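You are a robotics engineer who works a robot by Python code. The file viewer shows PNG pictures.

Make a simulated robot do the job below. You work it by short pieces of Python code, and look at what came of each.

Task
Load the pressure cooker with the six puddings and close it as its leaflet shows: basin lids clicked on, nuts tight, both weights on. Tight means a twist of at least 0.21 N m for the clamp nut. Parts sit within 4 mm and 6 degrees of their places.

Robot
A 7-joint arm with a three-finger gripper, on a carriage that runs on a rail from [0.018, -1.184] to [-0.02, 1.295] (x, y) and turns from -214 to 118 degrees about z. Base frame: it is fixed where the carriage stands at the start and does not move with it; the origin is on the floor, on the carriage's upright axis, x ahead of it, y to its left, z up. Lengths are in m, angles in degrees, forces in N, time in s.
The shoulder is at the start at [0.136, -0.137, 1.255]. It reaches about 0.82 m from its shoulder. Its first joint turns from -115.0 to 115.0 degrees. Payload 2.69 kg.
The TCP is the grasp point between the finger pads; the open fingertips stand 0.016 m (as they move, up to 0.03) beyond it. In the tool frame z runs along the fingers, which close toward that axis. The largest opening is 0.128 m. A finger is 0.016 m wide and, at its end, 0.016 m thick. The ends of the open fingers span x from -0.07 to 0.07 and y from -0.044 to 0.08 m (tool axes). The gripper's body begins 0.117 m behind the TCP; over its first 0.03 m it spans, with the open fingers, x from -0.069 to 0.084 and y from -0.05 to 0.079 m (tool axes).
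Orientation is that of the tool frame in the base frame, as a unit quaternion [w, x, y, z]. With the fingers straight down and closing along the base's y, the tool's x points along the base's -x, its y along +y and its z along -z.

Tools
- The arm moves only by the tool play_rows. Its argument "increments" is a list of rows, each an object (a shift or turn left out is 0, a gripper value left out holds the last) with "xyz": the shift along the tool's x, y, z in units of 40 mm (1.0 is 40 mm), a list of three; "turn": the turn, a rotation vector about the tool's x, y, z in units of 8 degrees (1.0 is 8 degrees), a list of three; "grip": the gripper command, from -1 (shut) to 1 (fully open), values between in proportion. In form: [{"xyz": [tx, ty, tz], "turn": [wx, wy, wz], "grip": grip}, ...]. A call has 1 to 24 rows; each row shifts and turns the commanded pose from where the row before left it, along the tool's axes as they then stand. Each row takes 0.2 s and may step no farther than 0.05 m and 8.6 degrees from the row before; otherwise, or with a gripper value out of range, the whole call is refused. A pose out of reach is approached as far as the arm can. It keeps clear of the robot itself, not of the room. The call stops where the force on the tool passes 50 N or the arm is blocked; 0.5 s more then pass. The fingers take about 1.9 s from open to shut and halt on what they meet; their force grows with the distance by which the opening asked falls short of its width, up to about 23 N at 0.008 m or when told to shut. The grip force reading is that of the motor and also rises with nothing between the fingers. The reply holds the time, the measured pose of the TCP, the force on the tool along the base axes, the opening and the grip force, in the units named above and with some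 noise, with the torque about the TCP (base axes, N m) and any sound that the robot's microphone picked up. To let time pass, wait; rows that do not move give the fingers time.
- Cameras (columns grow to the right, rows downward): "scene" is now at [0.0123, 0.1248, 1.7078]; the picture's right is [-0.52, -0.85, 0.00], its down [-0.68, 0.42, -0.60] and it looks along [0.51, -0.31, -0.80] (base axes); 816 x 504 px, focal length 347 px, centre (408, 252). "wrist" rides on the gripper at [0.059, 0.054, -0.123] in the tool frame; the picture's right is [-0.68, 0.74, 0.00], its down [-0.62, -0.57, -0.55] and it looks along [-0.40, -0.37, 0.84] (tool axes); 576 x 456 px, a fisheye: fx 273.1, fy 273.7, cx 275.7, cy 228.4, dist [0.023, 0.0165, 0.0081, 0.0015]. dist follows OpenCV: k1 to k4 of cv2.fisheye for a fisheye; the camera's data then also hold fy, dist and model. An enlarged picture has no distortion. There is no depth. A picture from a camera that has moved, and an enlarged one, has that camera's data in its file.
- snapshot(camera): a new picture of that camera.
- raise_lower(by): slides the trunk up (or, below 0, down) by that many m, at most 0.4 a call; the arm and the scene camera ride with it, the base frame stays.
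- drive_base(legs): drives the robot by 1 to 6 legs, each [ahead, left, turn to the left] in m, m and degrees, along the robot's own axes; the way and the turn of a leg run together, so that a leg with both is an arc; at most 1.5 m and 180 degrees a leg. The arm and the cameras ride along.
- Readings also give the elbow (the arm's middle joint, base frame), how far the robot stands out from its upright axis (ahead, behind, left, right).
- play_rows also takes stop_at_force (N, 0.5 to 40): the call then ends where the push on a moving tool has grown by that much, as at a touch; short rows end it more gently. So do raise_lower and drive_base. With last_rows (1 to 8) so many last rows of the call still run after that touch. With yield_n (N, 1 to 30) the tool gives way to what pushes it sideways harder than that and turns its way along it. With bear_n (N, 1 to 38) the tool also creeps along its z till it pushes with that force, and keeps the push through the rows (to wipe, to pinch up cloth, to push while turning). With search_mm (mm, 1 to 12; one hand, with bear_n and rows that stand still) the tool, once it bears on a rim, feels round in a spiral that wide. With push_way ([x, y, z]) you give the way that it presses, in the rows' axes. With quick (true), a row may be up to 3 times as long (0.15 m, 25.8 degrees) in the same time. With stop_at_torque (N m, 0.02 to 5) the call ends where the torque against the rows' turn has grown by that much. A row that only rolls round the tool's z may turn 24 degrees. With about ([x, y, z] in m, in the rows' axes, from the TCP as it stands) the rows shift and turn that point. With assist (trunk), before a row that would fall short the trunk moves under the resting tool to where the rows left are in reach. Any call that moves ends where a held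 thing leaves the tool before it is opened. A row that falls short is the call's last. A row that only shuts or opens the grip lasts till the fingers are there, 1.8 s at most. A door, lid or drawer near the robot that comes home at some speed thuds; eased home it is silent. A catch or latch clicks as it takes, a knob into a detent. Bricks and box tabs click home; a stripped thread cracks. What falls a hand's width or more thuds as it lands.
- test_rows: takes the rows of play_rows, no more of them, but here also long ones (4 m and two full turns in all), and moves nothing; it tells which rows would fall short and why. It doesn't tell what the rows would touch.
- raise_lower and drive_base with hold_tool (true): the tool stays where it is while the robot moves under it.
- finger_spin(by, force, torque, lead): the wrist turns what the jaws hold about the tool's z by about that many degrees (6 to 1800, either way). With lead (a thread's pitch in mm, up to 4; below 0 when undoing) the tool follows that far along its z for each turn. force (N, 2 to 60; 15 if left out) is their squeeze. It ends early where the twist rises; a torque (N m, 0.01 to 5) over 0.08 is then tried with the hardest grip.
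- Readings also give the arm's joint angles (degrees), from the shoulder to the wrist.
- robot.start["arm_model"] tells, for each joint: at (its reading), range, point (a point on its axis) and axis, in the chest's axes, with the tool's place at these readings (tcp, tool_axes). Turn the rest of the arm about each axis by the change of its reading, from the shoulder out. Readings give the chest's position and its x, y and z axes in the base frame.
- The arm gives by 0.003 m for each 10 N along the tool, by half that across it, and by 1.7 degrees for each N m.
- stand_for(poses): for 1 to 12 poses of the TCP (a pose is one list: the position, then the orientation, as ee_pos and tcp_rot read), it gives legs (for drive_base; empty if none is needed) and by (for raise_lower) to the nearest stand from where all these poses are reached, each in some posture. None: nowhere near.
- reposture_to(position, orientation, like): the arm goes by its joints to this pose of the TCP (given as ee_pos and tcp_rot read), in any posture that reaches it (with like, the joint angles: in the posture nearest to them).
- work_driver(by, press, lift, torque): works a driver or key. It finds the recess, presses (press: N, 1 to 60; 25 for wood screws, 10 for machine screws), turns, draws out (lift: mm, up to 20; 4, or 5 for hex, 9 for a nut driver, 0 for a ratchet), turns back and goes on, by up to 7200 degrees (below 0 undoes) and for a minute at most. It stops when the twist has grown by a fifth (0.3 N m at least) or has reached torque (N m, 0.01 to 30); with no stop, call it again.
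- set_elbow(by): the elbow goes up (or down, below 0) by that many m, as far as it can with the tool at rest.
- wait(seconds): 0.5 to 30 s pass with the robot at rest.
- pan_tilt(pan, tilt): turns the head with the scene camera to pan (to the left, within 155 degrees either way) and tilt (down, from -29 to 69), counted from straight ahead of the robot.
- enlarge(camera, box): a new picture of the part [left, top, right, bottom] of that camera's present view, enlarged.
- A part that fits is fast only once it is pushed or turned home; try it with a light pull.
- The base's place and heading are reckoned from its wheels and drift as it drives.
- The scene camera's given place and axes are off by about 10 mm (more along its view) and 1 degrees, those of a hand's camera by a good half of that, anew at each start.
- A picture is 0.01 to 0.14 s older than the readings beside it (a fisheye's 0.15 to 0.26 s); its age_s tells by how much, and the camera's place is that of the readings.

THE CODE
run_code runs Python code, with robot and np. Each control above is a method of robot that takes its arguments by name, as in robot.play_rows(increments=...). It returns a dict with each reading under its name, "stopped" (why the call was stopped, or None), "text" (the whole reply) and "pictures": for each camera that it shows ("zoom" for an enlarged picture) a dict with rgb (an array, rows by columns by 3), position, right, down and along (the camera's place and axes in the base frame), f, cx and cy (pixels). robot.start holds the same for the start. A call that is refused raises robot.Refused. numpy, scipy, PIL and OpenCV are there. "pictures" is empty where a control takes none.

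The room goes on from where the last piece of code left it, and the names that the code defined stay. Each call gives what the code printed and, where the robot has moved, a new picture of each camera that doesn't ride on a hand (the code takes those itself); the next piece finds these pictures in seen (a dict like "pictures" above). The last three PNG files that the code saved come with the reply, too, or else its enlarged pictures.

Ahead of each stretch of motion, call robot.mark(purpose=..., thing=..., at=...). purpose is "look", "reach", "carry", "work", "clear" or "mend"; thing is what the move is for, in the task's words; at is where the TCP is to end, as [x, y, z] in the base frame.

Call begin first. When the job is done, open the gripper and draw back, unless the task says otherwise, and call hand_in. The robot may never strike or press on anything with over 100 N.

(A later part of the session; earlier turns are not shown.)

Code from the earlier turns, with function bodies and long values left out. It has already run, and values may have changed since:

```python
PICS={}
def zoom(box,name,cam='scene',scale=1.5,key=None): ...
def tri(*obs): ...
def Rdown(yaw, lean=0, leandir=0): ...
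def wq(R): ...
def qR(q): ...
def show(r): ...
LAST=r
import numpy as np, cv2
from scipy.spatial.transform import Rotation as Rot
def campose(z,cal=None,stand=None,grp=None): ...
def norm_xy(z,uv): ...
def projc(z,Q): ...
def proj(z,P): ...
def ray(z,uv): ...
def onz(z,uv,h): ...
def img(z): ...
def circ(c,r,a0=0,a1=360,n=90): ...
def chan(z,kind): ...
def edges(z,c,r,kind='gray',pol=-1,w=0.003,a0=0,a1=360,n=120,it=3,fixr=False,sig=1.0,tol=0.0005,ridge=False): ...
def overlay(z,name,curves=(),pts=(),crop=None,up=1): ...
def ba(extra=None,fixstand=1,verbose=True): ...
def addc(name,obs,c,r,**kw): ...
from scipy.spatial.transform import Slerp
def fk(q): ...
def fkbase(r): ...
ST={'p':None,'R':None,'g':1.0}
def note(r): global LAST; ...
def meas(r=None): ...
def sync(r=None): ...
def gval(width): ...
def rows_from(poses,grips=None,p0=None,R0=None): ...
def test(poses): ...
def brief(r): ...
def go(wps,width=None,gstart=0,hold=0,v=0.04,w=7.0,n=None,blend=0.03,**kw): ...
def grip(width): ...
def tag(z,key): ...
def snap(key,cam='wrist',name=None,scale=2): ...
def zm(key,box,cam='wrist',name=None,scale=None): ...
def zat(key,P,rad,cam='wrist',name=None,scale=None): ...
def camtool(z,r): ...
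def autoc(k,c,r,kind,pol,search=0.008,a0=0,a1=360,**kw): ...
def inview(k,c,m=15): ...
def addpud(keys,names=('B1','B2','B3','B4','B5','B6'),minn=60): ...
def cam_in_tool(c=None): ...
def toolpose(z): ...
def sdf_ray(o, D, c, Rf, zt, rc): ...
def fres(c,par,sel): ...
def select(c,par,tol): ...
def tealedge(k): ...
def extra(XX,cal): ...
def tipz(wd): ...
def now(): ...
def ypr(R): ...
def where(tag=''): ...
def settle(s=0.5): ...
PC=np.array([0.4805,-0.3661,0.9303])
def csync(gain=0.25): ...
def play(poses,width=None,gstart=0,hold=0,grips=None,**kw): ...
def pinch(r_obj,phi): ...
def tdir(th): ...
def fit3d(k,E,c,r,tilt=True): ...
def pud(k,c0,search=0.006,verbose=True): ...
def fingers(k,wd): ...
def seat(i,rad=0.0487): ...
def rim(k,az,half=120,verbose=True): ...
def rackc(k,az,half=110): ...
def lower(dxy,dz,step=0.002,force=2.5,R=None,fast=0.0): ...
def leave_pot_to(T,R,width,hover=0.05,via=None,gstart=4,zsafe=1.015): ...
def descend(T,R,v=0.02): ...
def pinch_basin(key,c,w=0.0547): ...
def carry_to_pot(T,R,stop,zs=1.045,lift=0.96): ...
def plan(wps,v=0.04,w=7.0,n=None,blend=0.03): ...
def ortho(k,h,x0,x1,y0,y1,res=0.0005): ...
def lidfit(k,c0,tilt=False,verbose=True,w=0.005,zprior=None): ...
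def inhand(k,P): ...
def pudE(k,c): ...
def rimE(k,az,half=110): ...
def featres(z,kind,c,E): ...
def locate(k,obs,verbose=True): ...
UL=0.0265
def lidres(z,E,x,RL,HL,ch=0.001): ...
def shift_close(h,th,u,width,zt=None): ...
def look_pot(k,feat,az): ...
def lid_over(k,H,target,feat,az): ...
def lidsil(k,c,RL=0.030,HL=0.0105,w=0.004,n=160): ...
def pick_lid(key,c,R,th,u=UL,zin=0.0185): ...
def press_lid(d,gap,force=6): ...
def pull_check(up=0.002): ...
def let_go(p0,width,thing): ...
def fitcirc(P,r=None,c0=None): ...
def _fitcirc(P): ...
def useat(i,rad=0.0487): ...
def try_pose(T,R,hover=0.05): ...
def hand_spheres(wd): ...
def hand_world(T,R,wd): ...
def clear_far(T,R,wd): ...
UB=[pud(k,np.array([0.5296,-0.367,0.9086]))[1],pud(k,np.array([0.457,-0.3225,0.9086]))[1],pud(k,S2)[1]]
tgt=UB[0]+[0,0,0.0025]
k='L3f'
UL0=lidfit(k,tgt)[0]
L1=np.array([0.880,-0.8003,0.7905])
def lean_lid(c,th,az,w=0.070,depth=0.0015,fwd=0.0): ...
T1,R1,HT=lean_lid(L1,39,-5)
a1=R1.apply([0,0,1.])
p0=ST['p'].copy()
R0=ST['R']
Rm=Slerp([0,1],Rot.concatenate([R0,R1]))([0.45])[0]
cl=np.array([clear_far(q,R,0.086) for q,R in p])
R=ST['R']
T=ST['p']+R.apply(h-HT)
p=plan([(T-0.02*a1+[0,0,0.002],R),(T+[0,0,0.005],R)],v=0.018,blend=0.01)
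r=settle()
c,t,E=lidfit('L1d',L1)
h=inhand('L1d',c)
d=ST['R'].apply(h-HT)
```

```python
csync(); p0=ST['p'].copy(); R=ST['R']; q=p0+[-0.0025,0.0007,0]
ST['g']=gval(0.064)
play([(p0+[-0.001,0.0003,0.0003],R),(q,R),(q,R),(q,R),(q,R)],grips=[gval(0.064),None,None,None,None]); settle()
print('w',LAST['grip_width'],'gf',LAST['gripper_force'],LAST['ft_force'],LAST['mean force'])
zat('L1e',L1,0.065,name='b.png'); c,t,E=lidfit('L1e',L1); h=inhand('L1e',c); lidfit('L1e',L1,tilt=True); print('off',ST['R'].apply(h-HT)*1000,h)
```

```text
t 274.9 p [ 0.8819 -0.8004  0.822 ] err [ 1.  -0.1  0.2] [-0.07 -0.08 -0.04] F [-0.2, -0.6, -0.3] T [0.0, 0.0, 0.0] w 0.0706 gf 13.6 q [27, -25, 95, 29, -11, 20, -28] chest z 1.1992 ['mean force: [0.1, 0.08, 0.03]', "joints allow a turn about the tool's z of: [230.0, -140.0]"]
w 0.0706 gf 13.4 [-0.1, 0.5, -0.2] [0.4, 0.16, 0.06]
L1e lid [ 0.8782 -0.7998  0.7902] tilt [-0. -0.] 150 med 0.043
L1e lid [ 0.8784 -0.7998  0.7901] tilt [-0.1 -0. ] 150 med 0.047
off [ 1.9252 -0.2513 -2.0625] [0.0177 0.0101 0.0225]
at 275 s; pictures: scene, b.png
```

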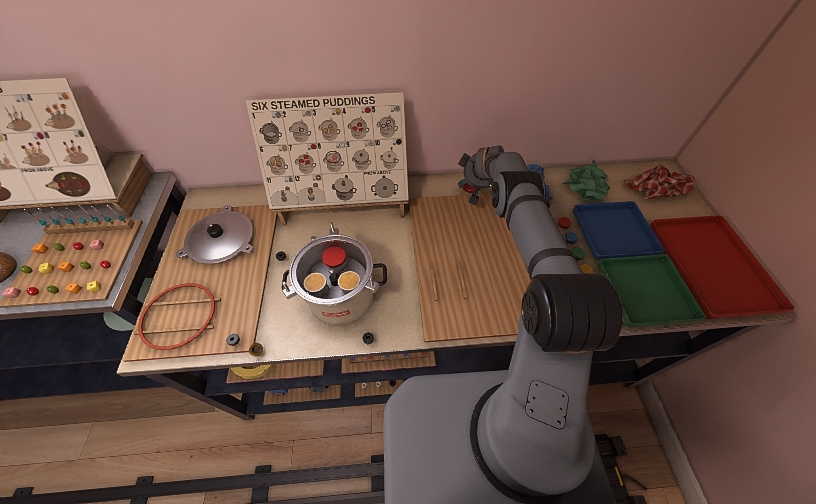

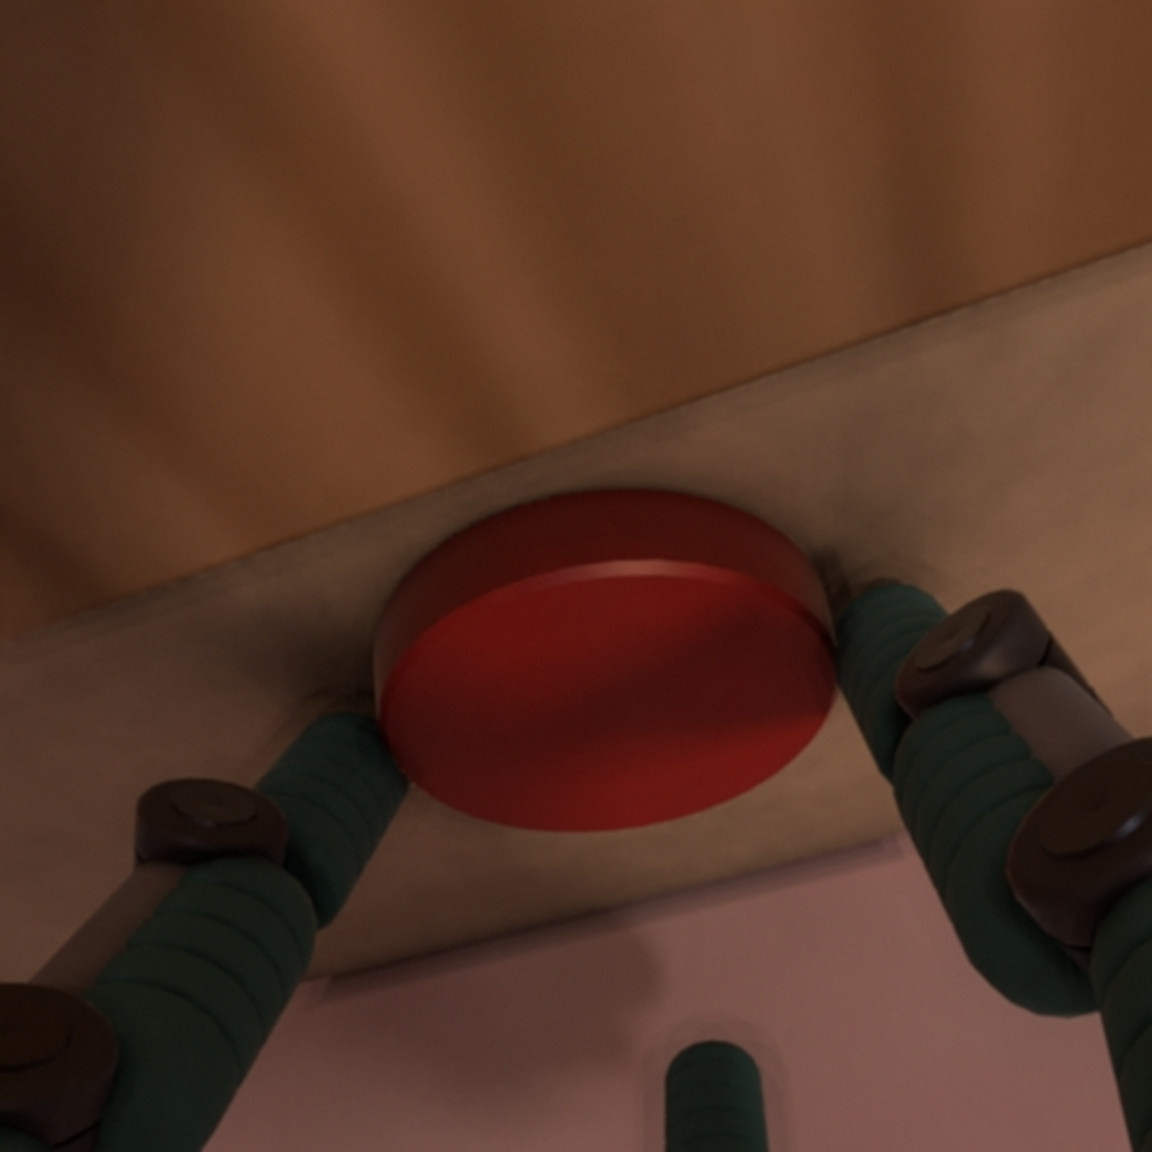

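```python
def to_board(c_h,SD,dyaw,lift=0.032,first=(0,0),w=0.0706):
    """carry the pinched lid (top centre c_h in the tool) to 4 mm over SD, yawing on the way"""
    csync(); p0=ST['p'].copy(); R=ST['R']; R2=Rot.from_euler('z',dyaw,degrees=True)*R
    T=SD-R2.apply(c_h)
    robot.mark(purpose='carry',thing='basin lid',at=T.tolist())
    p=plan([(p0+[first[0],first[1],lift],R),(np.r_[T[:2],p0[2]+lift],R2),(T+[0,0,0.004],R2)],v=0.028,blend=0.012)
    t=test(p); print(len(p),t); print(np.array([q+R_.apply(c_h) for q,R_ in p]).round(3).tolist()); assert t.startswith('every')
    play(p); settle(); where()
SD=np.array([0.69,-0.72,0.8028]); hL=h.copy()
to_board(hL,SD,40)
zat('L1f',SD,0.065,name='b.png'); c,t,E=lidfit('L1f',SD+[0,0,0.004]); lidfit('L1f',c,tilt=True); print(inhand('L1f',c),hL)
```

```text
11 every row is in reach
[[0.878, -0.8, 0.804], [0.869, -0.796, 0.822], [0.846, -0.786, 0.822], [0.822, -0.776, 0.822], [0.799, -0.766, 0.822], [0.775, -0.756, 0.822], [0.752, -0.746, 0.822], [0.728, -0.736, 0.822], [0.705, -0.726, 0.822], [0.69, -0.72, 0.816], [0.69, -0.72, 0.807]]
t 278.1 p [ 0.6932 -0.7214  0.838 ] err [ 1.8 -2.4  0.9] [-0.21 -0.12 -0.06] F [-0.5, 0.2, -0.3] T [0.02, -0.01, 0.02] w 0.0706 gf 13.9 q [98, -101, 92, 31, 33, 34, -102] chest z 1.1992 ["joints allow a turn about the tool's z of: [360.0, -80.0]"]
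 cam pose [ 0.6914 -0.7193  0.837 ] yaw,lean x,y [59.09 29.49 20.5 ] err mm [-0.  -0.4 -0. ] [-0.14 -0.08 -0.04]
L1f lid [ 0.6899 -0.7205  0.8068] tilt [-0.  0.] 142 med 0.056
L1f lid [ 0.69   -0.7204  0.8066] tilt [-0.2  0.1] 141 med 0.052
[0.0178 0.0102 0.0224] [0.0177 0.0101 0.0225]
at 279 s; pictures: scene, b.png
```

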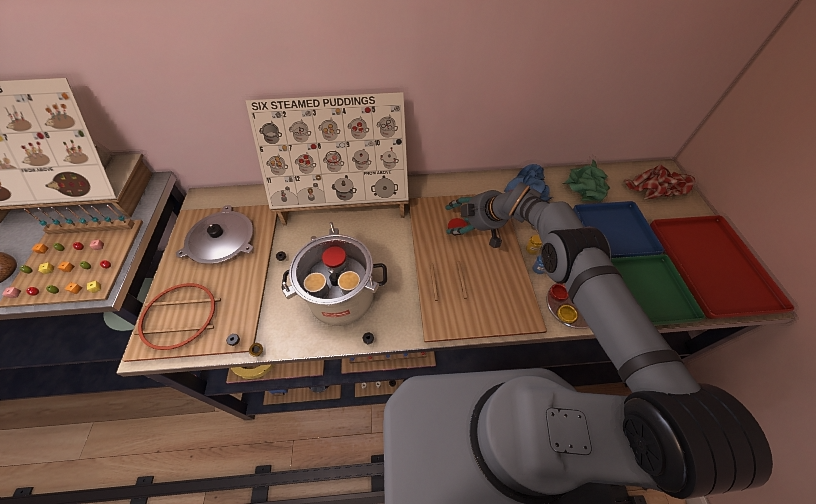

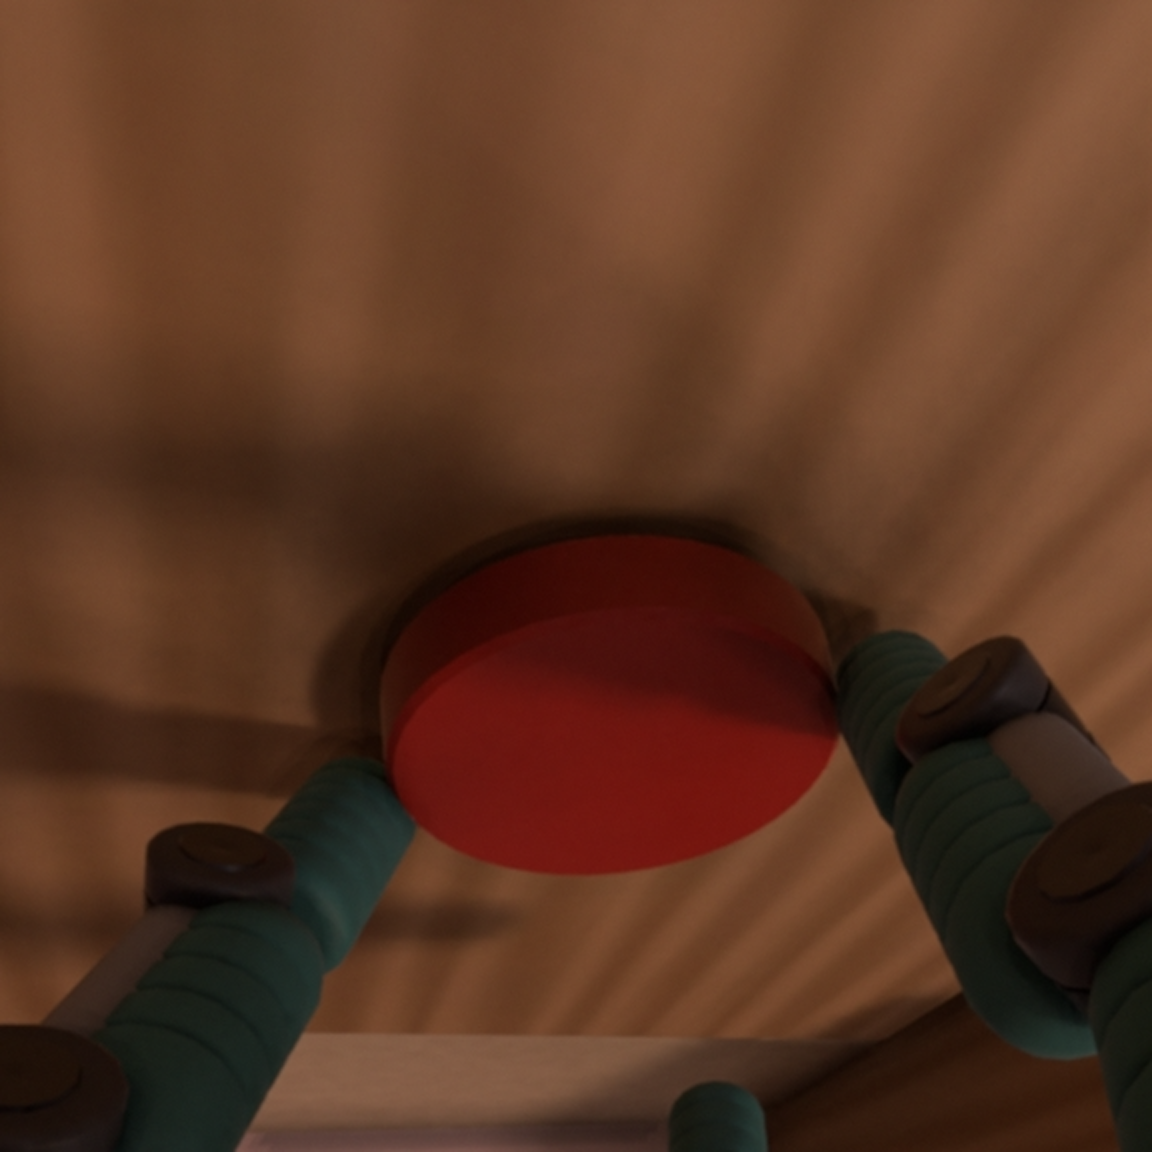

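```python
def swing_up(key,SD,h0,yaw):
    csync(); r=lower((0,0),0.006,step=0.002,force=2.0); r=settle(); brief(r)
    csync(); p0=ST['p'].copy(); R0=ST['R']; cc=p0+R0.apply(h0); print('lid top at',cc)
    assert abs(cc[2]-0.8028)<0.003
    RU=Rdown(yaw); h1=tdir(30)*UL+[0,0,0.019]
    sl=Slerp([0,1],Rot.concatenate([R0,RU])); n=8; poses=[(p0,R0),(p0,R0),(p0+[0,0,0.002],R0)]
    for i in range(1,n+1):
        s=i/n; s=0.5*s+0.5*(3*s*s-2*s**3); Ri=sl([s])[0]; poses.append((cc-Ri.apply(h0+(h1-h0)*s)+[0,0,0.0045 if i<n else 0.003],Ri))
    t=test(poses); print(t); assert t.startswith('every')
    robot.mark(purpose='reach',thing='basin lid (upright grip)',at=poses[-1][0].tolist())
    play(poses,width=0.088,gstart=0); settle(); where()
    zat(key+'g',SD,0.07); c,t,E=lidfit(key+'g',SD); h=inhand(key+'g',c); print('u,v,z',h@tdir(30),h@tdir(120),h[2])
    assert abs(h@tdir(120))<0.005 and 0.018<h[2]<0.028
    csync(); shift_close(h,30,UL,0.063,zt=0.0193); settle(); print('w',LAST['grip_width'],'gf',LAST['gripper_force'],LAST['mean force'])
    zat(key+'h',c,0.06); c,t,E=lidfit(key+'h',c); H=inhand(key+'h',c); print('u,v,z',H@tdir(30),H@tdir(120),H[2],'third',H@tdir(30)+LAST['grip_width']/2+0.008); lidfit(key+'h',c,tilt=True)
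    overlay(key+'h','b.png',pts=[E]); assert LAST['gripper_force']>8
    return H
H=swing_up('L1',SD,hL,65)
```

```text
t 280.0 p [ 0.6943 -0.7211  0.8333] err [ 2.9 -1.8  2.3] [-0.09 -0.04 -0.01] F [-0.3, 0.1, -0.8] T [0.02, 0.01, 0.0] w 0.0706 gf 13.2 q [98, -101, 93, 30, 33, 34, -102] chest z 1.1992 ["joints allow a turn about the tool's z of: [360.0, -80.0]", "stopped in row 3: the force on the tool changed by as much as was asked; the commanded pose now lies on the row's line, as far along as the tool got"]
STOPPED stopped in row 3: the force on the tool changed by as much as was asked; the commanded pose now lies on the row's line, as far along as the tool got
t 280.5 p [ 0.6943 -0.7211  0.8333] err [ 2.6 -0.2  1.5] [-0.13  0.06  0.02] F [-0.8, -0.3, 0.2] T [0.03, 0.01, -0.02] w 0.0706 gf 13.1 q [98, -101, 93, 30, 33, 34, -102] chest z 1.1992 ['mean force: [0.4, -0.03, 0.23]']
lid top at [ 0.6903 -0.722   0.8016]
every row is in reach
t 283.6 p [ 0.7122 -0.706   0.8242] err [0.2 0.8 0.6] [ 0.1   0.06 -0.16] F [0.4, -1.1, 0.7] T [-0.03, -0.04, 0.01] w 0.0886 gf 0.1 q [30, -37, 85, 35, -20, 71, -77] chest z 1.1992 ["joints allow a turn about the tool's z of: [250.0, -90.0]"]
 cam pose [ 0.7119 -0.7058  0.8248] yaw,lean x,y [64.8   0.19  0.01] err mm [-0.1  1.   1.3] [ 0.01 -0.19 -0.2 ]
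L1g lid [ 0.6906 -0.7215  0.804 ] tilt [0. 0.] 159 med 0.069
u,v,z 0.026510672851411166 -0.0007549493386672034 0.020816198874603176
shift [ 0.4 -0.6  1.5]
t 285.6 p [ 0.7142 -0.7071  0.8233] err [ 1.9 -0.7 -0. ] [ 0.06 -0.05  0.05] F [-0.5, -0.4, 0.2] T [-0.03, -0.02, -0.04] w 0.07 gf 17.6 q [29, -37, 85, 35, -20, 71, -77] chest z 1.1992 ['mean force: [0.05, 0.07, 0.0]', "joints allow a turn about the tool's z of: [250.0, -90.0]"]
w 0.07 gf 17.6 [-0.19, 0.42, 0.1]
L1h lid [ 0.6896 -0.7199  0.803 ] tilt [0. 0.] 151 med 0.066
u,v,z 0.02693442909195994 0.00016153417513615153 0.020113459272137812 third 0.06993442909195993
L1h lid [ 0.6896 -0.7199  0.8032] tilt [0.7 0. ] 151 med 0.043
at 286 s; pictures: scene, b.png
```

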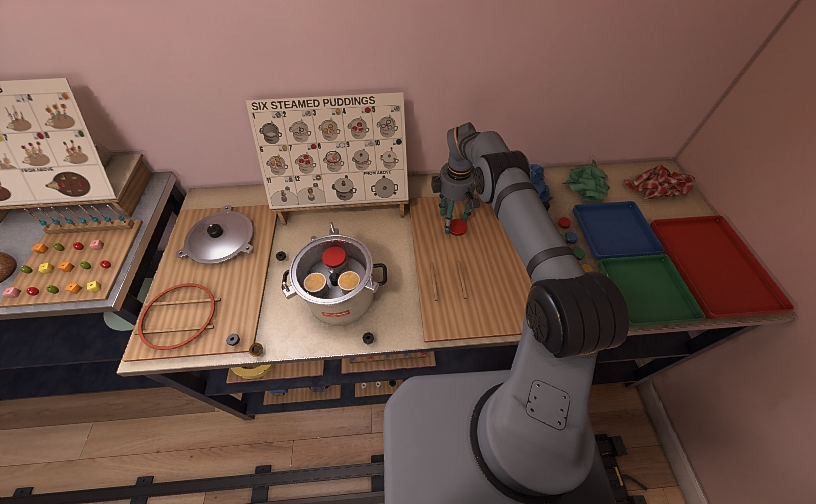

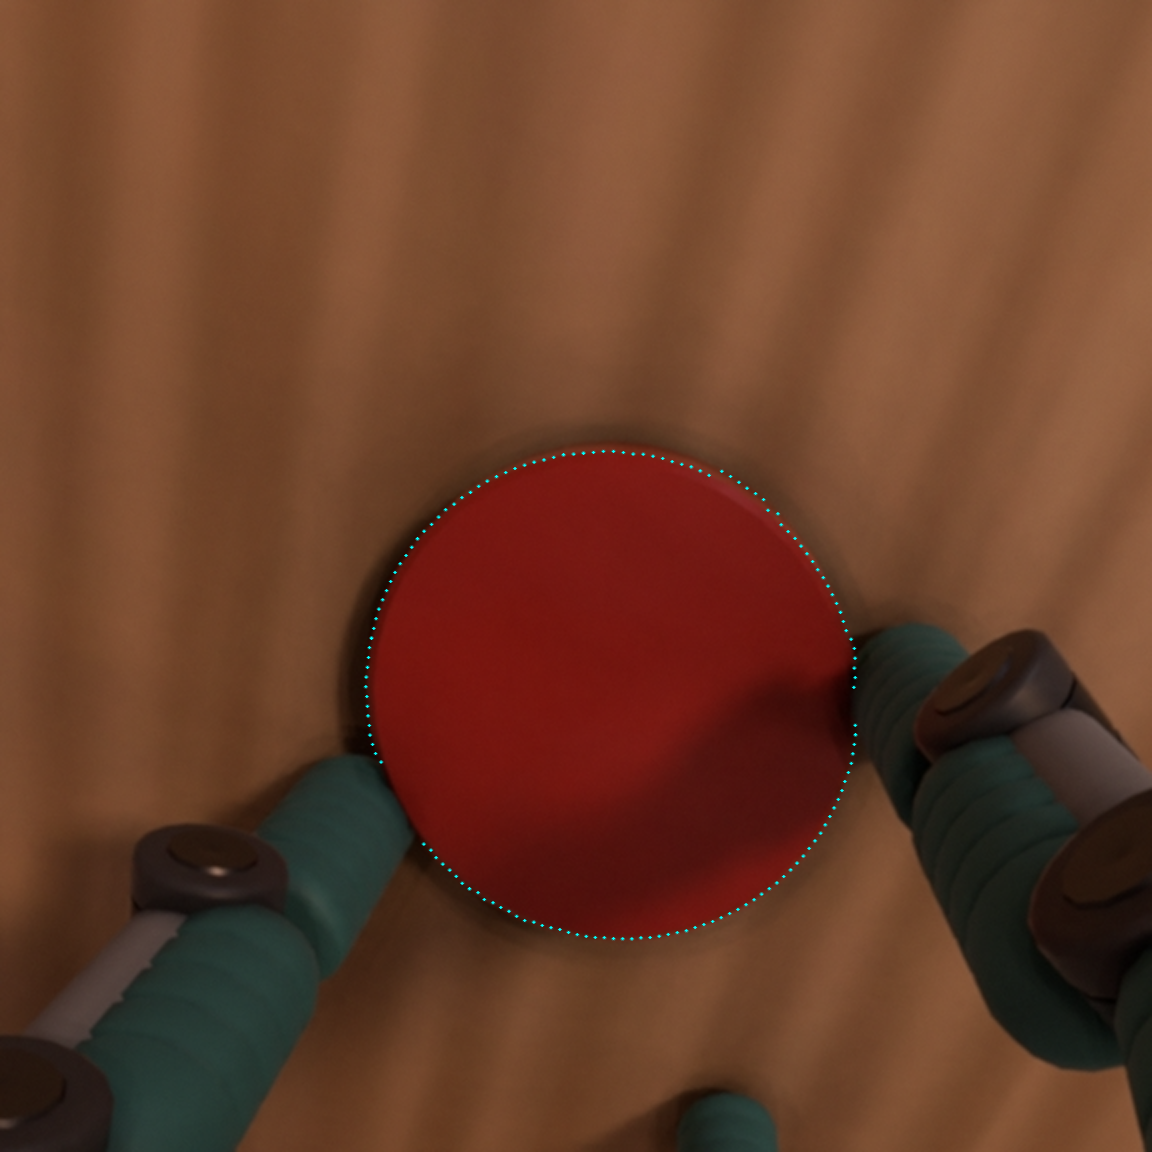

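```python
UB[2]=np.array([0.4552,-0.4063,0.9086])
R=Rdown(89); tgt=UB[2]+[0,0,0.0025]; T=tgt-R.apply(H)
robot.mark(purpose='carry',thing='basin lid',at=T.tolist())
carry_to_pot(T,R,T[2]+0.018)
zat('L1i',np.r_[PC[:2],0.915],0.115)
c,c0=lid_over('L1i',H,tgt,[('rim',PC)],224)
print(lidfit('L1i',UL0)[0]); UB[1]=pud('L1i',UB[1])[1]
```

```text
19 every row is in reach
t 290.3 p [ 0.4703 -0.3871  0.9491] err [ 1.1 -3.8 -0.1] [0.08 0.08 0.03] F [0.2, 0.6, 0.0] T [0.01, 0.04, 0.02] w 0.07 gf 18.2 q [36, -92, 59, 61, -20, 71, -53] chest z 1.1974 ["joints allow a turn about the tool's z of: [240.0, -120.0]"]
 cam pose [ 0.4713 -0.3858  0.9486] yaw,lean x,y [89.04 -0.01  0.05] err mm [ 2.  -2.5 -0.6] [0.05 0.01 0.04]
L1i pose fix [-0. -0.  0.] [-0.6 -0.4  2.2] res [('rim', 105, 0.08)]
L1i lid [ 0.4568 -0.4089  0.9306] tilt [-0. -0.] 152 med 0.091
L1i lid [ 0.4569 -0.4091  0.9303] tilt [ 0.  -1.9] 152 med 0.072
in hand [0.0229 0.0135 0.0202] was [0.0232 0.0136 0.0201] | to target (fit) [ -1.6    2.62 -19.53] (by H) [ -1.45   2.96 -19.63]
L1i lid [ 0.5298 -0.3654  0.9122] tilt [-0. -0.] 157 med 0.133
[ 0.5298 -0.3654  0.9122]
L1i level [ 0.4565 -0.3224  0.9083] 24.17 90 | sized [ 0.4565 -0.3227  0.9088] 0.048 | free [ 0.4562 -0.3232  0.9095] [0.2 0.5] 0.035 | in hand [-0.0627  0.0155  0.0414]
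at 291 s; pictures: scene, a.png
```

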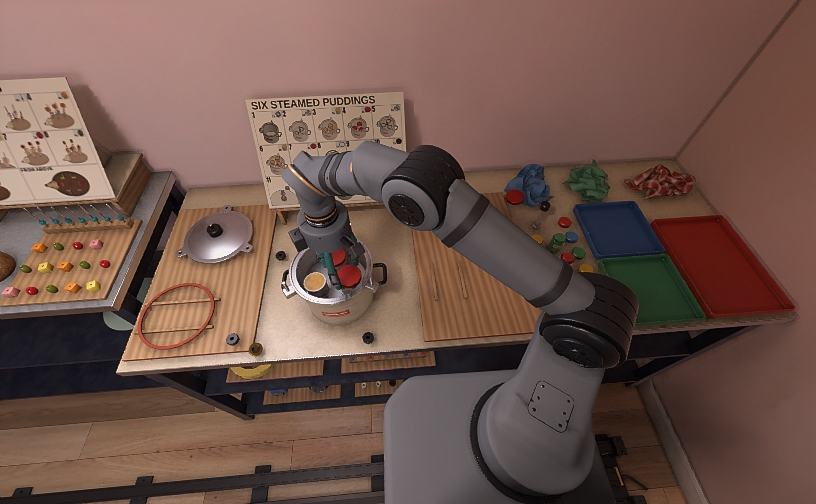

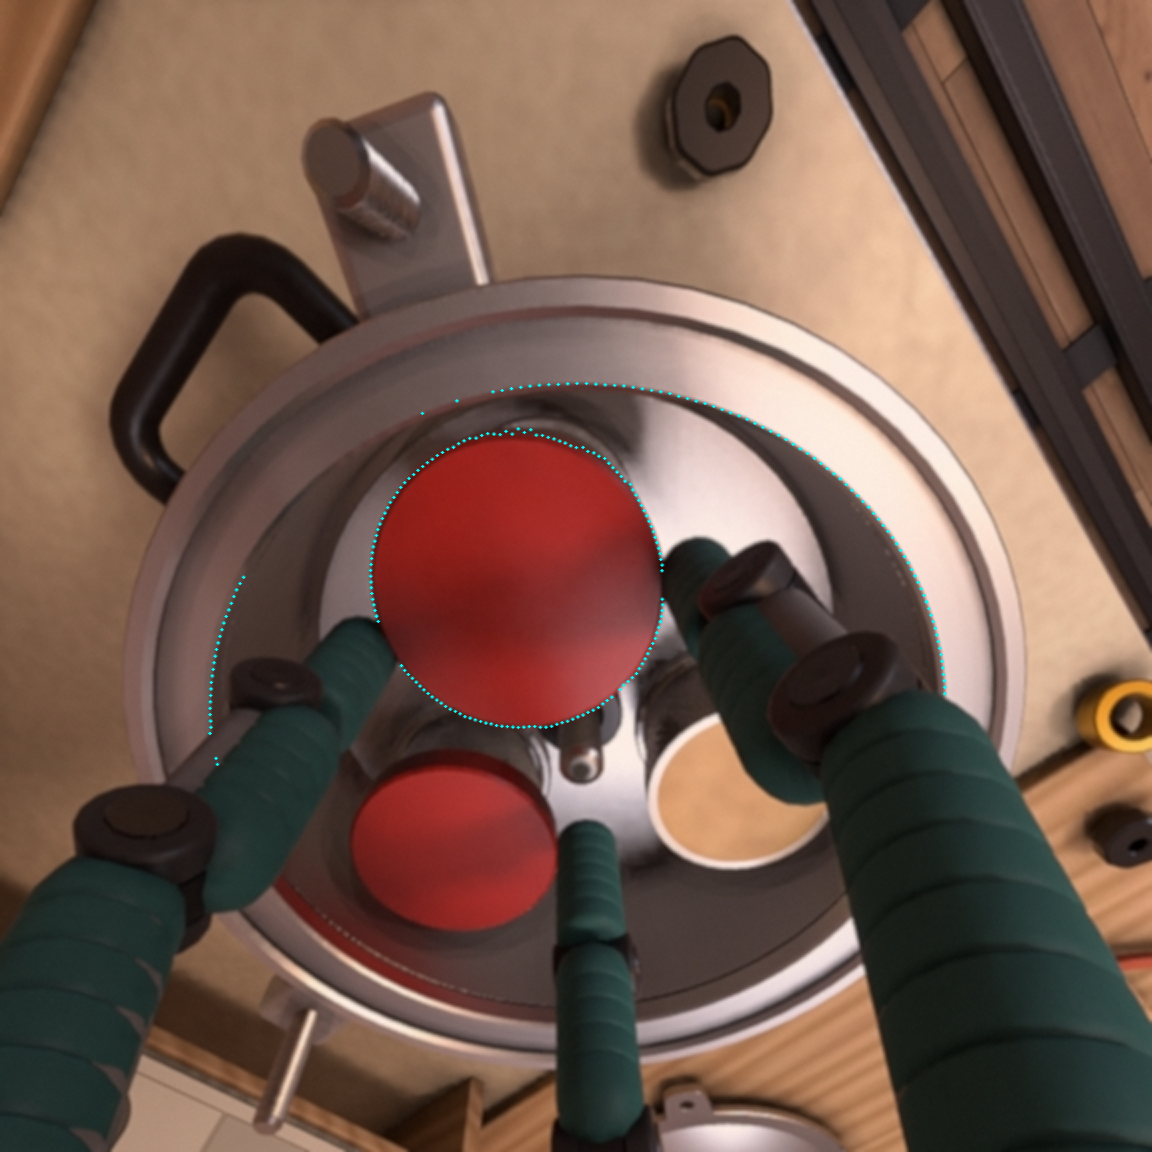

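```python
csync(); d=tgt-(c+c0)/2
go([(ST['p']+[d[0],d[1],d[2]+0.0105],ST['R'])],n=3,hold=1); settle()
zat('L1j',np.r_[PC[:2],0.915],0.115)
c,c0=lid_over('L1j',H,tgt,[('rim',PC),('pud',UB[1])],224)
d=tgt-(c+c0)/2
if np.linalg.norm(d[:2])<0.002:
    s=press_lid(d,0.0025-d[2]+0.0007); print('snap',s)
    zat('L1k',np.r_[PC[:2],0.915],0.115)
    c,c0=lid_over('L1k',H,tgt,[('rim',PC)],224); print(lidfit('L1k',UL0)[0]); pud('L1k',UB[1])
    if s: p0,f=pull_check()
```

```text
t 291.7 p [ 0.4677 -0.3832  0.94  ] err [-2.  -0.2  0.4] [0.07 0.08 0.02] F [0.0, -0.3, -0.2] T [0.0, 0.0, 0.02] w 0.07 gf 17.8 q [36, -92, 60, 60, -19, 70, -52] chest z 1.1974 ["joints allow a turn about the tool's z of: [230.0, -120.0]"]
L1j pose fix [-0.   -0.    0.01] [ 0.6  1.2 -0.4] res [('rim', 109, 0.08), ('pud', 96, 0.06)]
L1j lid [ 0.4542 -0.4049  0.9212] tilt [-0. -0.] 151 med 0.093
L1j lid [ 0.4543 -0.405   0.921 ] tilt [ 0.3 -1.3] 152 med 0.085
in hand [0.0229 0.0134 0.0203] was [0.0232 0.0136 0.0201] | to target (fit) [  1.    -1.4  -10.13] (by H) [  1.2   -1.03 -10.34]
t 295.0 p [ 0.4697 -0.3849  0.9292] err [ 1.2 -0.1  2.2] [-0.12  0.1   0.03] F [-1.1, -1.3, 1.8] T [-0.07, 0.05, 0.0] w 0.07 gf 18.0 q [36, -92, 61, 60, -19, 68, -52] chest z 1.1974 ["joints allow a turn about the tool's z of: [230.0, -120.0]", 'heard: snap', "stopped in row 11: the force on the tool changed by as much as was asked; the commanded pose now lies on the row's line, as far along as the tool got"]
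STOPPED stopped in row 11: the force on the tool changed by as much as was asked; the commanded pose now lies on the row's line, as far along as the tool got
t 295.5 p [ 0.4697 -0.3849  0.9292] err [ 1.3 -0.6 -1.9] [-0.1   0.18  0.01] F [-0.9, -1.1, 1.6] T [-0.11, 0.06, -0.01] w 0.07 gf 18.0 q [36, -92, 61, 60, -19, 68, -52] chest z 1.1974 ['mean force: [-1.0, -1.12, 1.44]']
snap True
L1k pose fix [-0. -0. -0.] [0.9 0.2 0.3] res [('rim', 107, 0.09)]
L1k lid [ 0.4555 -0.4069  0.9111] tilt [-0. -0.] 152 med 0.124
L1k lid [ 0.4556 -0.407   0.9106] tilt [-0.6 -2.5] 152 med 0.112
in hand [0.0229 0.0134 0.0202] was [0.0232 0.0136 0.0201] | to target (fit) [-0.27  0.56 -0.02] (by H) [-0.1   0.92 -0.15]
L1k lid [ 0.5291 -0.3662  0.9132] tilt [-0. -0.] 160 med 0.144
[ 0.5291 -0.3662  0.9132]
L1k level [ 0.4562 -0.3229  0.9088] 24.53 86 | sized [ 0.4556 -0.3248  0.9112] 0.05 | free [ 0.4555 -0.3248  0.9112] [-0.3  0. ] 0.031 | in hand [-0.0591  0.0148  0.0202]
t 295.9 p [ 0.4706 -0.3853  0.9321] err [ 2.2 -1.  -1. ] [0.06 0.02 0.01] F [0.4, 0.3, -0.8] T [0.02, 0.04, -0.03] w 0.07 gf 17.9 q [36, -92, 61, 61, -19, 68, -52] chest z 1.1973 ["joints allow a turn about the tool's z of: [230.0, -120.0]"]
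pull: mean force [-0.11, -0.31, -0.95] (basin + lid weigh about 1.1 N)
at 297 s; pictures: scene, a.png
```

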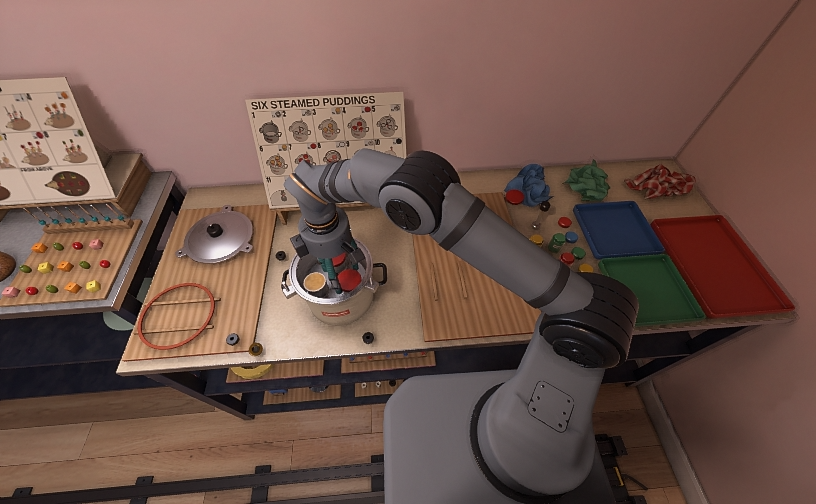

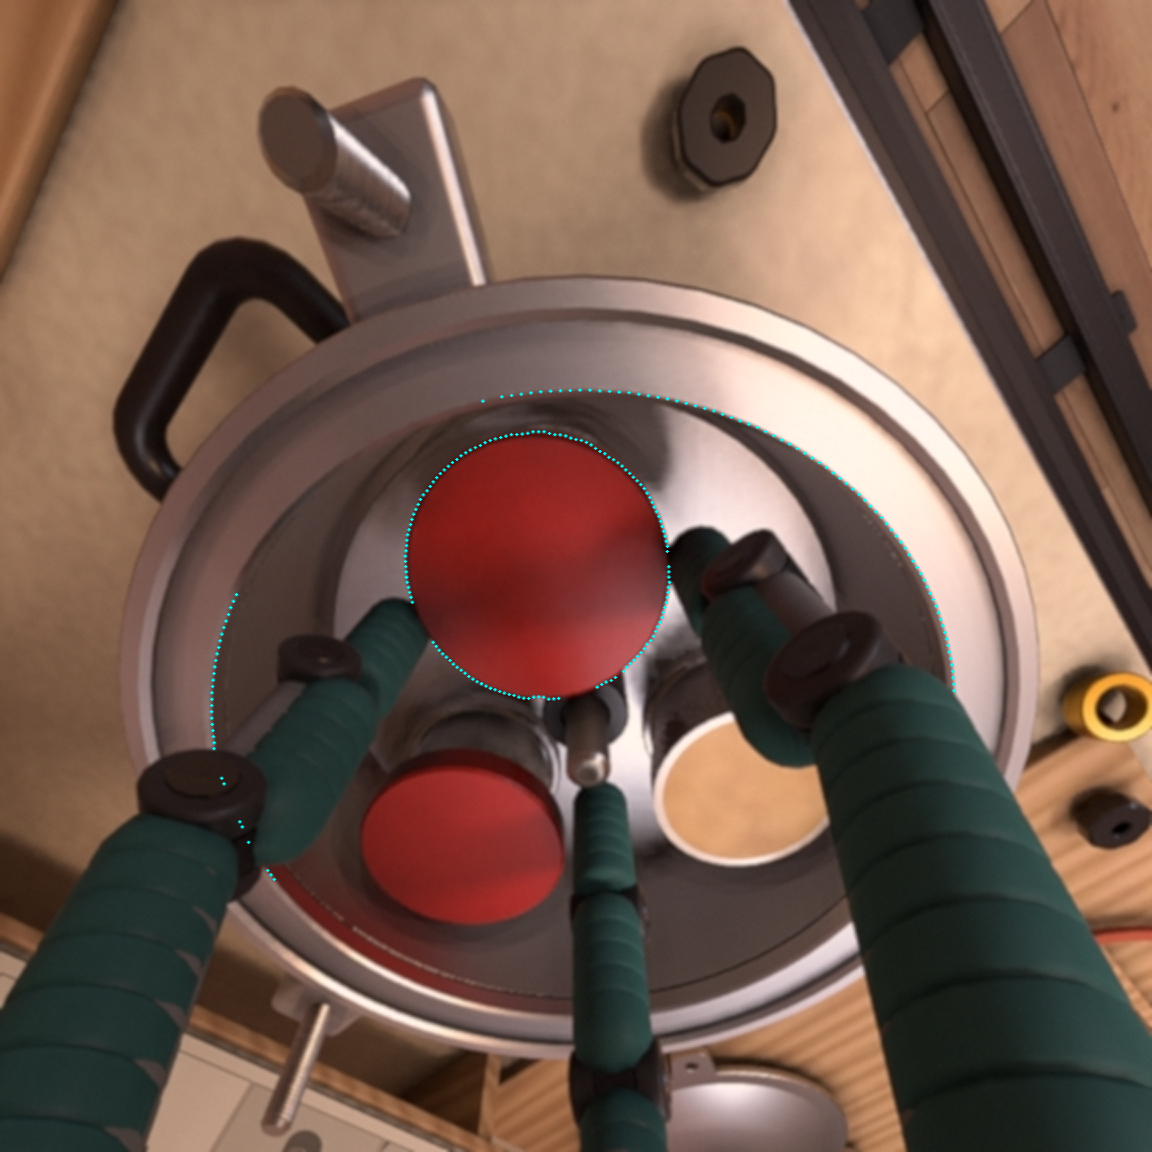

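```python
let_go(p0+[0,0,0.0005],0.081,'basin lid')
k='L1l'; zat(k,np.r_[PC[:2],0.915],0.115)
look_pot(k,[('rim',PC)],224); UL0=lidfit(k,UL0)[0]; UL2=lidfit(k,tgt)[0]; UB[1]=pud(k,UB[1])[1]
for k in ['L2v1','L2v2','L2v3']:
    try:
        c,t,E=lidfit(k,np.array([0.812,-0.934,0.791]),w=0.006); lidfit(k,c,tilt=True)
    except Exception as e: print(k,e)
ims=[]
for k in ['L2v2','L2v3']:
    overlay(k,'t.png',curves=[circ(np.array([0.812,-0.934,0.791]),0.030),circ(np.array([0.812,-0.934,0.780]),0.030)])
    ims.append(cv2.imread('t.png'))
cv2.imwrite('a.png',np.hstack(ims))
zat('L2s',np.array([0.83,-0.97,0.80]),0.13,cam='scene',name='b.png')
```

```text
t 298.2 p [ 0.4699 -0.3843  0.9304] err [ 1.5  0.  -1.2] [0.06 0.02 0.01] F [0.0, 0.1, 1.0] T [0.01, 0.03, -0.01] w 0.0812 gf 0.1 q [36, -92, 61, 61, -19, 68, -52] chest z 1.1974 ['mean force: [-0.13, 0.2, 0.21]', "joints allow a turn about the tool's z of: [230.0, -120.0]"]
L1l pose fix [-0. -0. -0.] [0.9 0.3 0.2] res [('rim', 84, 0.09)]
L1l lid [ 0.5298 -0.3653  0.9121] tilt [-0. -0.] 160 med 0.092
L1l lid [ 0.4556 -0.406   0.9115] tilt [-0. -0.] 160 med 0.088
L1l level [ 0.4564 -0.3226  0.9088] 24.13 107 | sized [ 0.4563 -0.3228  0.909 ] 0.047 | free [ 0.4563 -0.3229  0.9091] [0.3 0.1] 0.043 | in hand [-0.0606  0.014   0.0225]
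L2v1 lid [ 0.8079 -0.9336  0.8002] tilt [-0.  0.] 69 med 0.162
L2v1 lid [ 0.8167 -0.9359  0.7887] tilt [-4.5  3.7] 78 med 0.088
L2v2 lid [ 0.8156 -0.9369  0.793 ] tilt [-0.  0.] 71 med 0.146
L2v2 lid [ 0.8128 -0.9348  0.7937] tilt [-2.6  3.3] 85 med 0.074
L2v3 lid [ 0.8074 -0.9263  0.8   ] tilt [-0.  0.] 121 med 0.57
L2v3 lid [ 0.8118 -0.9333  0.7943] tilt [-1.7  3.2] 123 med 0.134
at 298 s; pictures: scene, t.png, b.png
```

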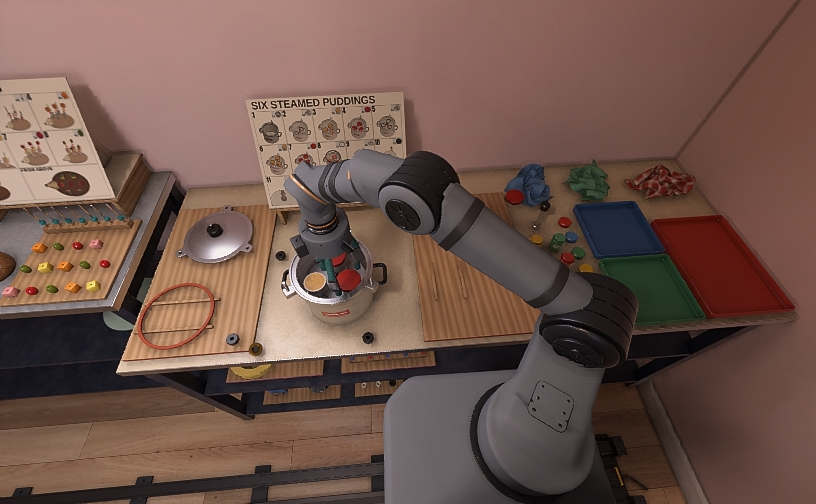

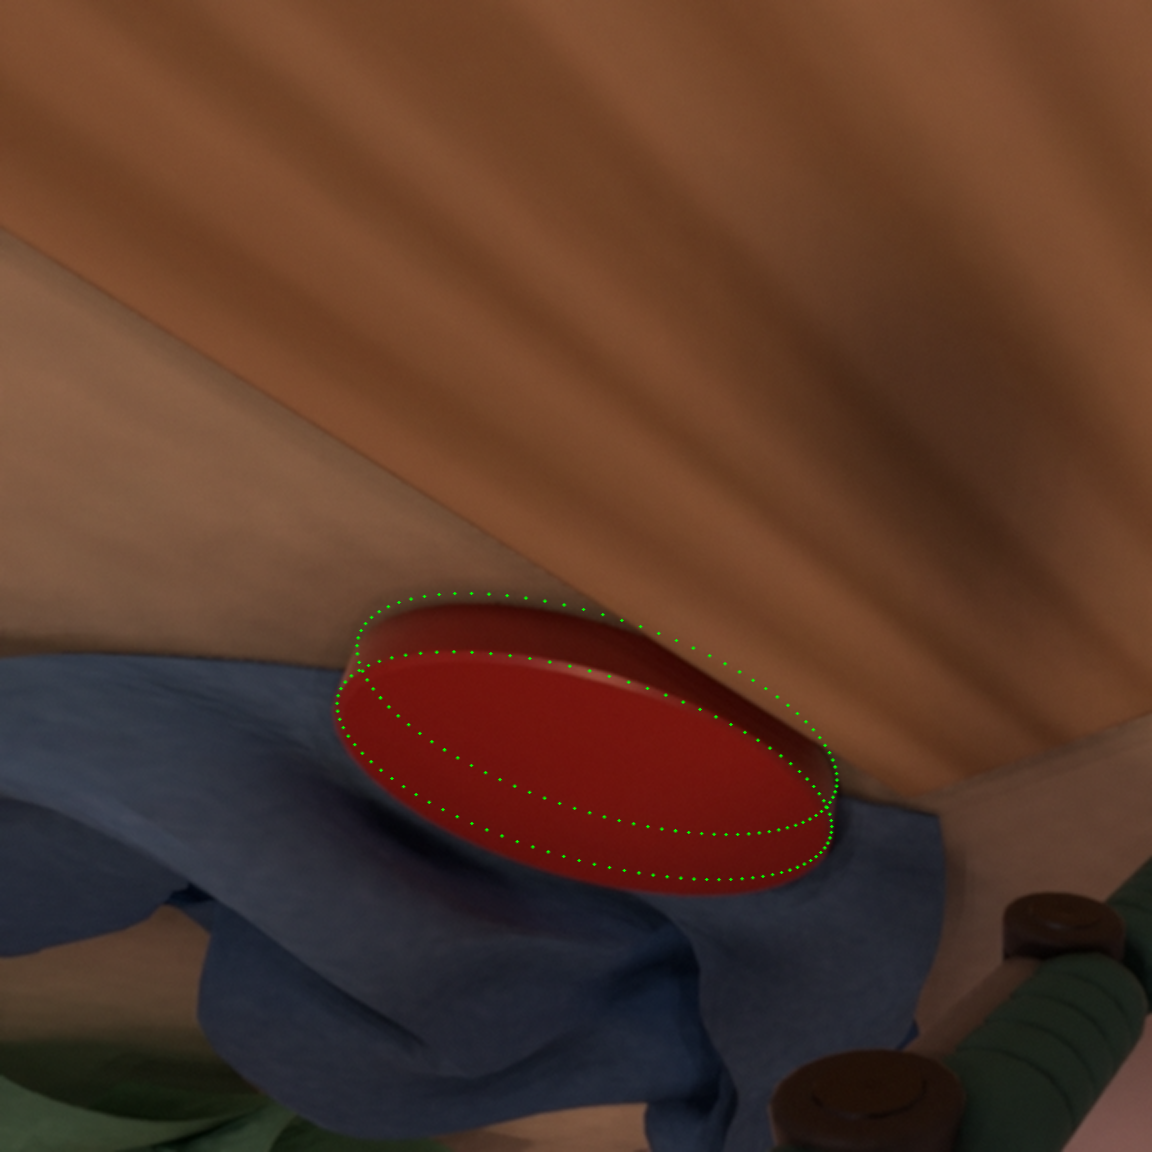

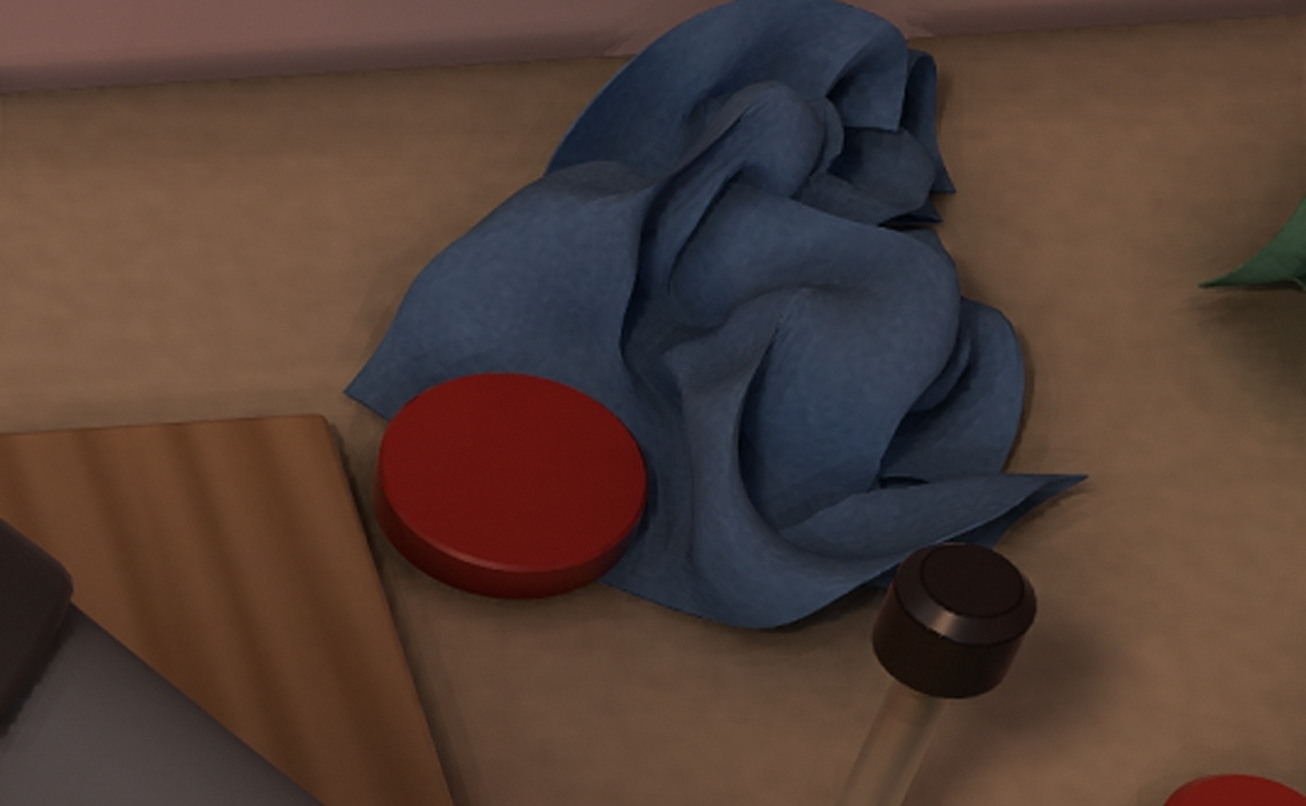

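```python
print('ridge tip',tri(('L2s',(668,352)),('L2v2',(355,640)),('L2v1',(345,660))))
print('ridge tip2',tri(('L2s',(800,290)),('L2v2',(90,605)),('L2v1',(130,597))))
print('cloth corner',tri(('L2s',(346,392)),('L2v3',(938,816))))
print('board corner',tri(('L2s',(327,416)),('L2v3',(925,795))), onz('L2v3',(925,795),0.792))
print('edge at lid',tri(('L2s',(604,580)),('L2v2',(680,503)),('L2v1',(670,525))))
print('masher top',tri(('L2s',(965,580)),('L3a',(165,135))) if 'L3a' in PICS else None)
a=ortho('L2s',0.784,0.72,0.92,-1.04,-0.86,0.0003); b=ortho('L2v3',0.784,0.72,0.92,-1.04,-0.86,0.0003)
from PIL import Image
Image.fromarray(np.hstack([a,b])).save('a.png')
```

```text
ridge tip (array([ 0.8412, -0.9754,  0.7983]), array([0.0014, 0.0006, 0.0008]))
ridge tip2 (array([ 0.8397, -0.9986,  0.8154]), array([0.0041, 0.0012, 0.0031]))
cloth corner (array([ 0.8518, -0.9071,  0.7807]), array([0.0004, 0.0004]))
board corner (array([ 0.8411, -0.8993,  0.7847]), array([0., 0.])) [ 0.8342 -0.8916  0.792 ]
edge at lid (array([ 0.7885, -0.9525,  0.7806]), array([0.0006, 0.0007, 0.0004]))
masher top (array([ 0.6088, -0.9116,  0.9836]), array([0.007, 0.007]))
at 298 s; pictures: a.png
```

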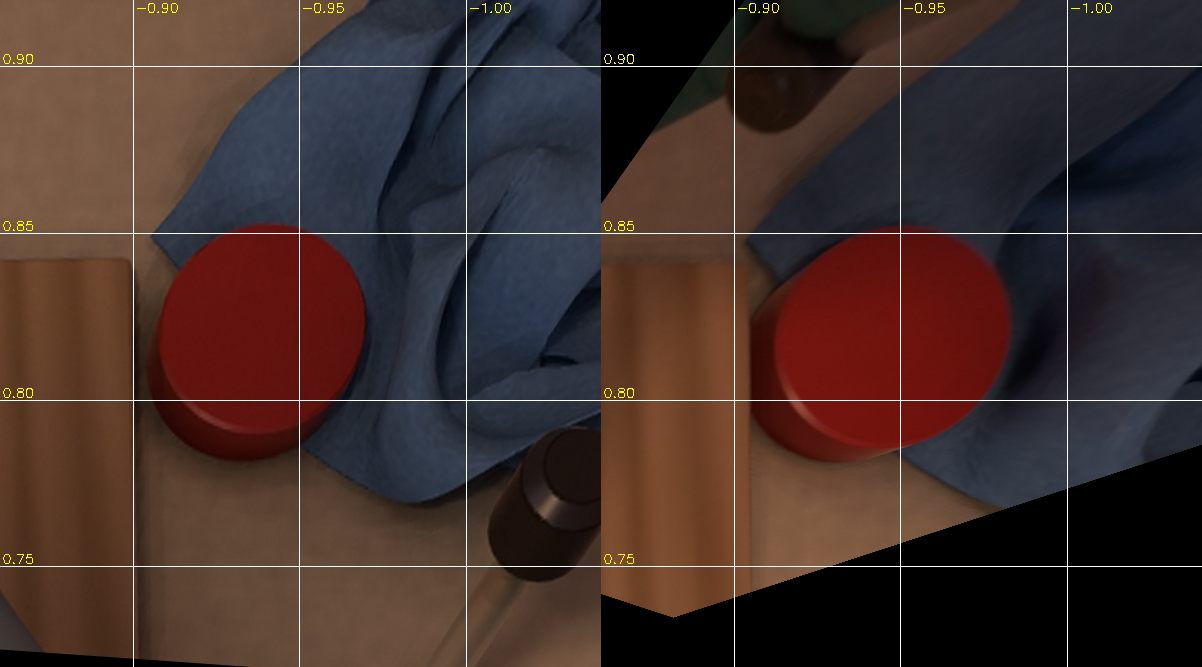

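```python
L2=np.array([0.812,-0.934,0.794]); HT=np.array([0.0178,0.0102,0.0224])
R2=Rdown(-22,39,-52); a2=R2.apply([0,0,1.]); T2=L2-R2.apply(HT)
def clear_r(T,R,wd):
    P,rr=hand_world(T,R,wd)
    dx=np.maximum(P[:,0]-0.835,0); dyy=np.maximum(-0.894-P[:,1],0); board=(np.sqrt(dx**2+dyy**2+np.maximum(P[:,2]-0.792,0)**2)-rr).min()
    m=(np.sqrt(np.maximum(np.linalg.norm(P[:,:2]-[0.685,-0.975],axis=1)-0.02,0)**2+np.maximum(P[:,2]-0.92,0)**2)-rr).min()
    return np.round(np.array([clear_far(T,R,wd)[0]/1000,board,m])*1000,1)
print(T2,clear_r(T2,R2,0.086),clear_r(T2,R2,0.07))
csync(); p0=ST['p'].copy(); R0=ST['R']
Rm=Slerp([0,1],Rot.concatenate([R0,R2]))([0.45])[0]
p=plan([(np.r_[p0[:2],1.015],None),(np.array([0.60,-0.60,1.015]),Rm),(T2-0.13*a2,R2),(T2-0.045*a2,R2)],blend=0.035)
cl=np.array([clear_r(q,R,0.086) for q,R in p]); print(len(p),cl.min(0)); t=test(p); print(t)
t2=robot.test_rows(increments=rows_from(p[::2]+[(T2,R2)]))['text']; print(t2)
assert t.startswith('every') and t2.startswith('every') and cl.min()>15
robot.mark(purpose='reach',thing='last basin lid',at=T2.tolist())
play(p,width=0.085,gstart=3); settle(); where()
snap('L2b','wrist','a.png'); zat('L2bz',L2,0.075); c,t,E=lidfit('L2bz',L2,tilt=True); overlay('L2bz','b.png',pts=[E])
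```

```text
[ 0.8132 -0.9354  0.8243] [199.1   1.7  42.7] [199.1   6.3  49.6]
22 [141.   25.8  43.9]
every row is in reach
every row is in reach
t 303.1 p [ 0.7968 -0.9135  0.8591] err [ 1.  -0.4 -0.2] [-0.06 -0.1   0.11] F [-0.5, 0.2, -0.2] T [-0.04, -0.03, 0.03] w 0.085 gf 0.0 q [46, -49, 90, 29, -60, 54, 40] chest z 1.1948 ["joints allow a turn about the tool's z of: [150.0, -230.0]"]
 cam pose [ 0.7965 -0.9113  0.8591] yaw,lean x,y [-27.8   22.44 -28.49] err mm [ 0.7  1.8 -0.2] [-0.17 -0.22  0.13]
L2bz lid [ 0.8124 -0.9319  0.7946] tilt [-1.6  3.2] 148 med 0.069
at 304 s; pictures: scene, a.png, b.png
```

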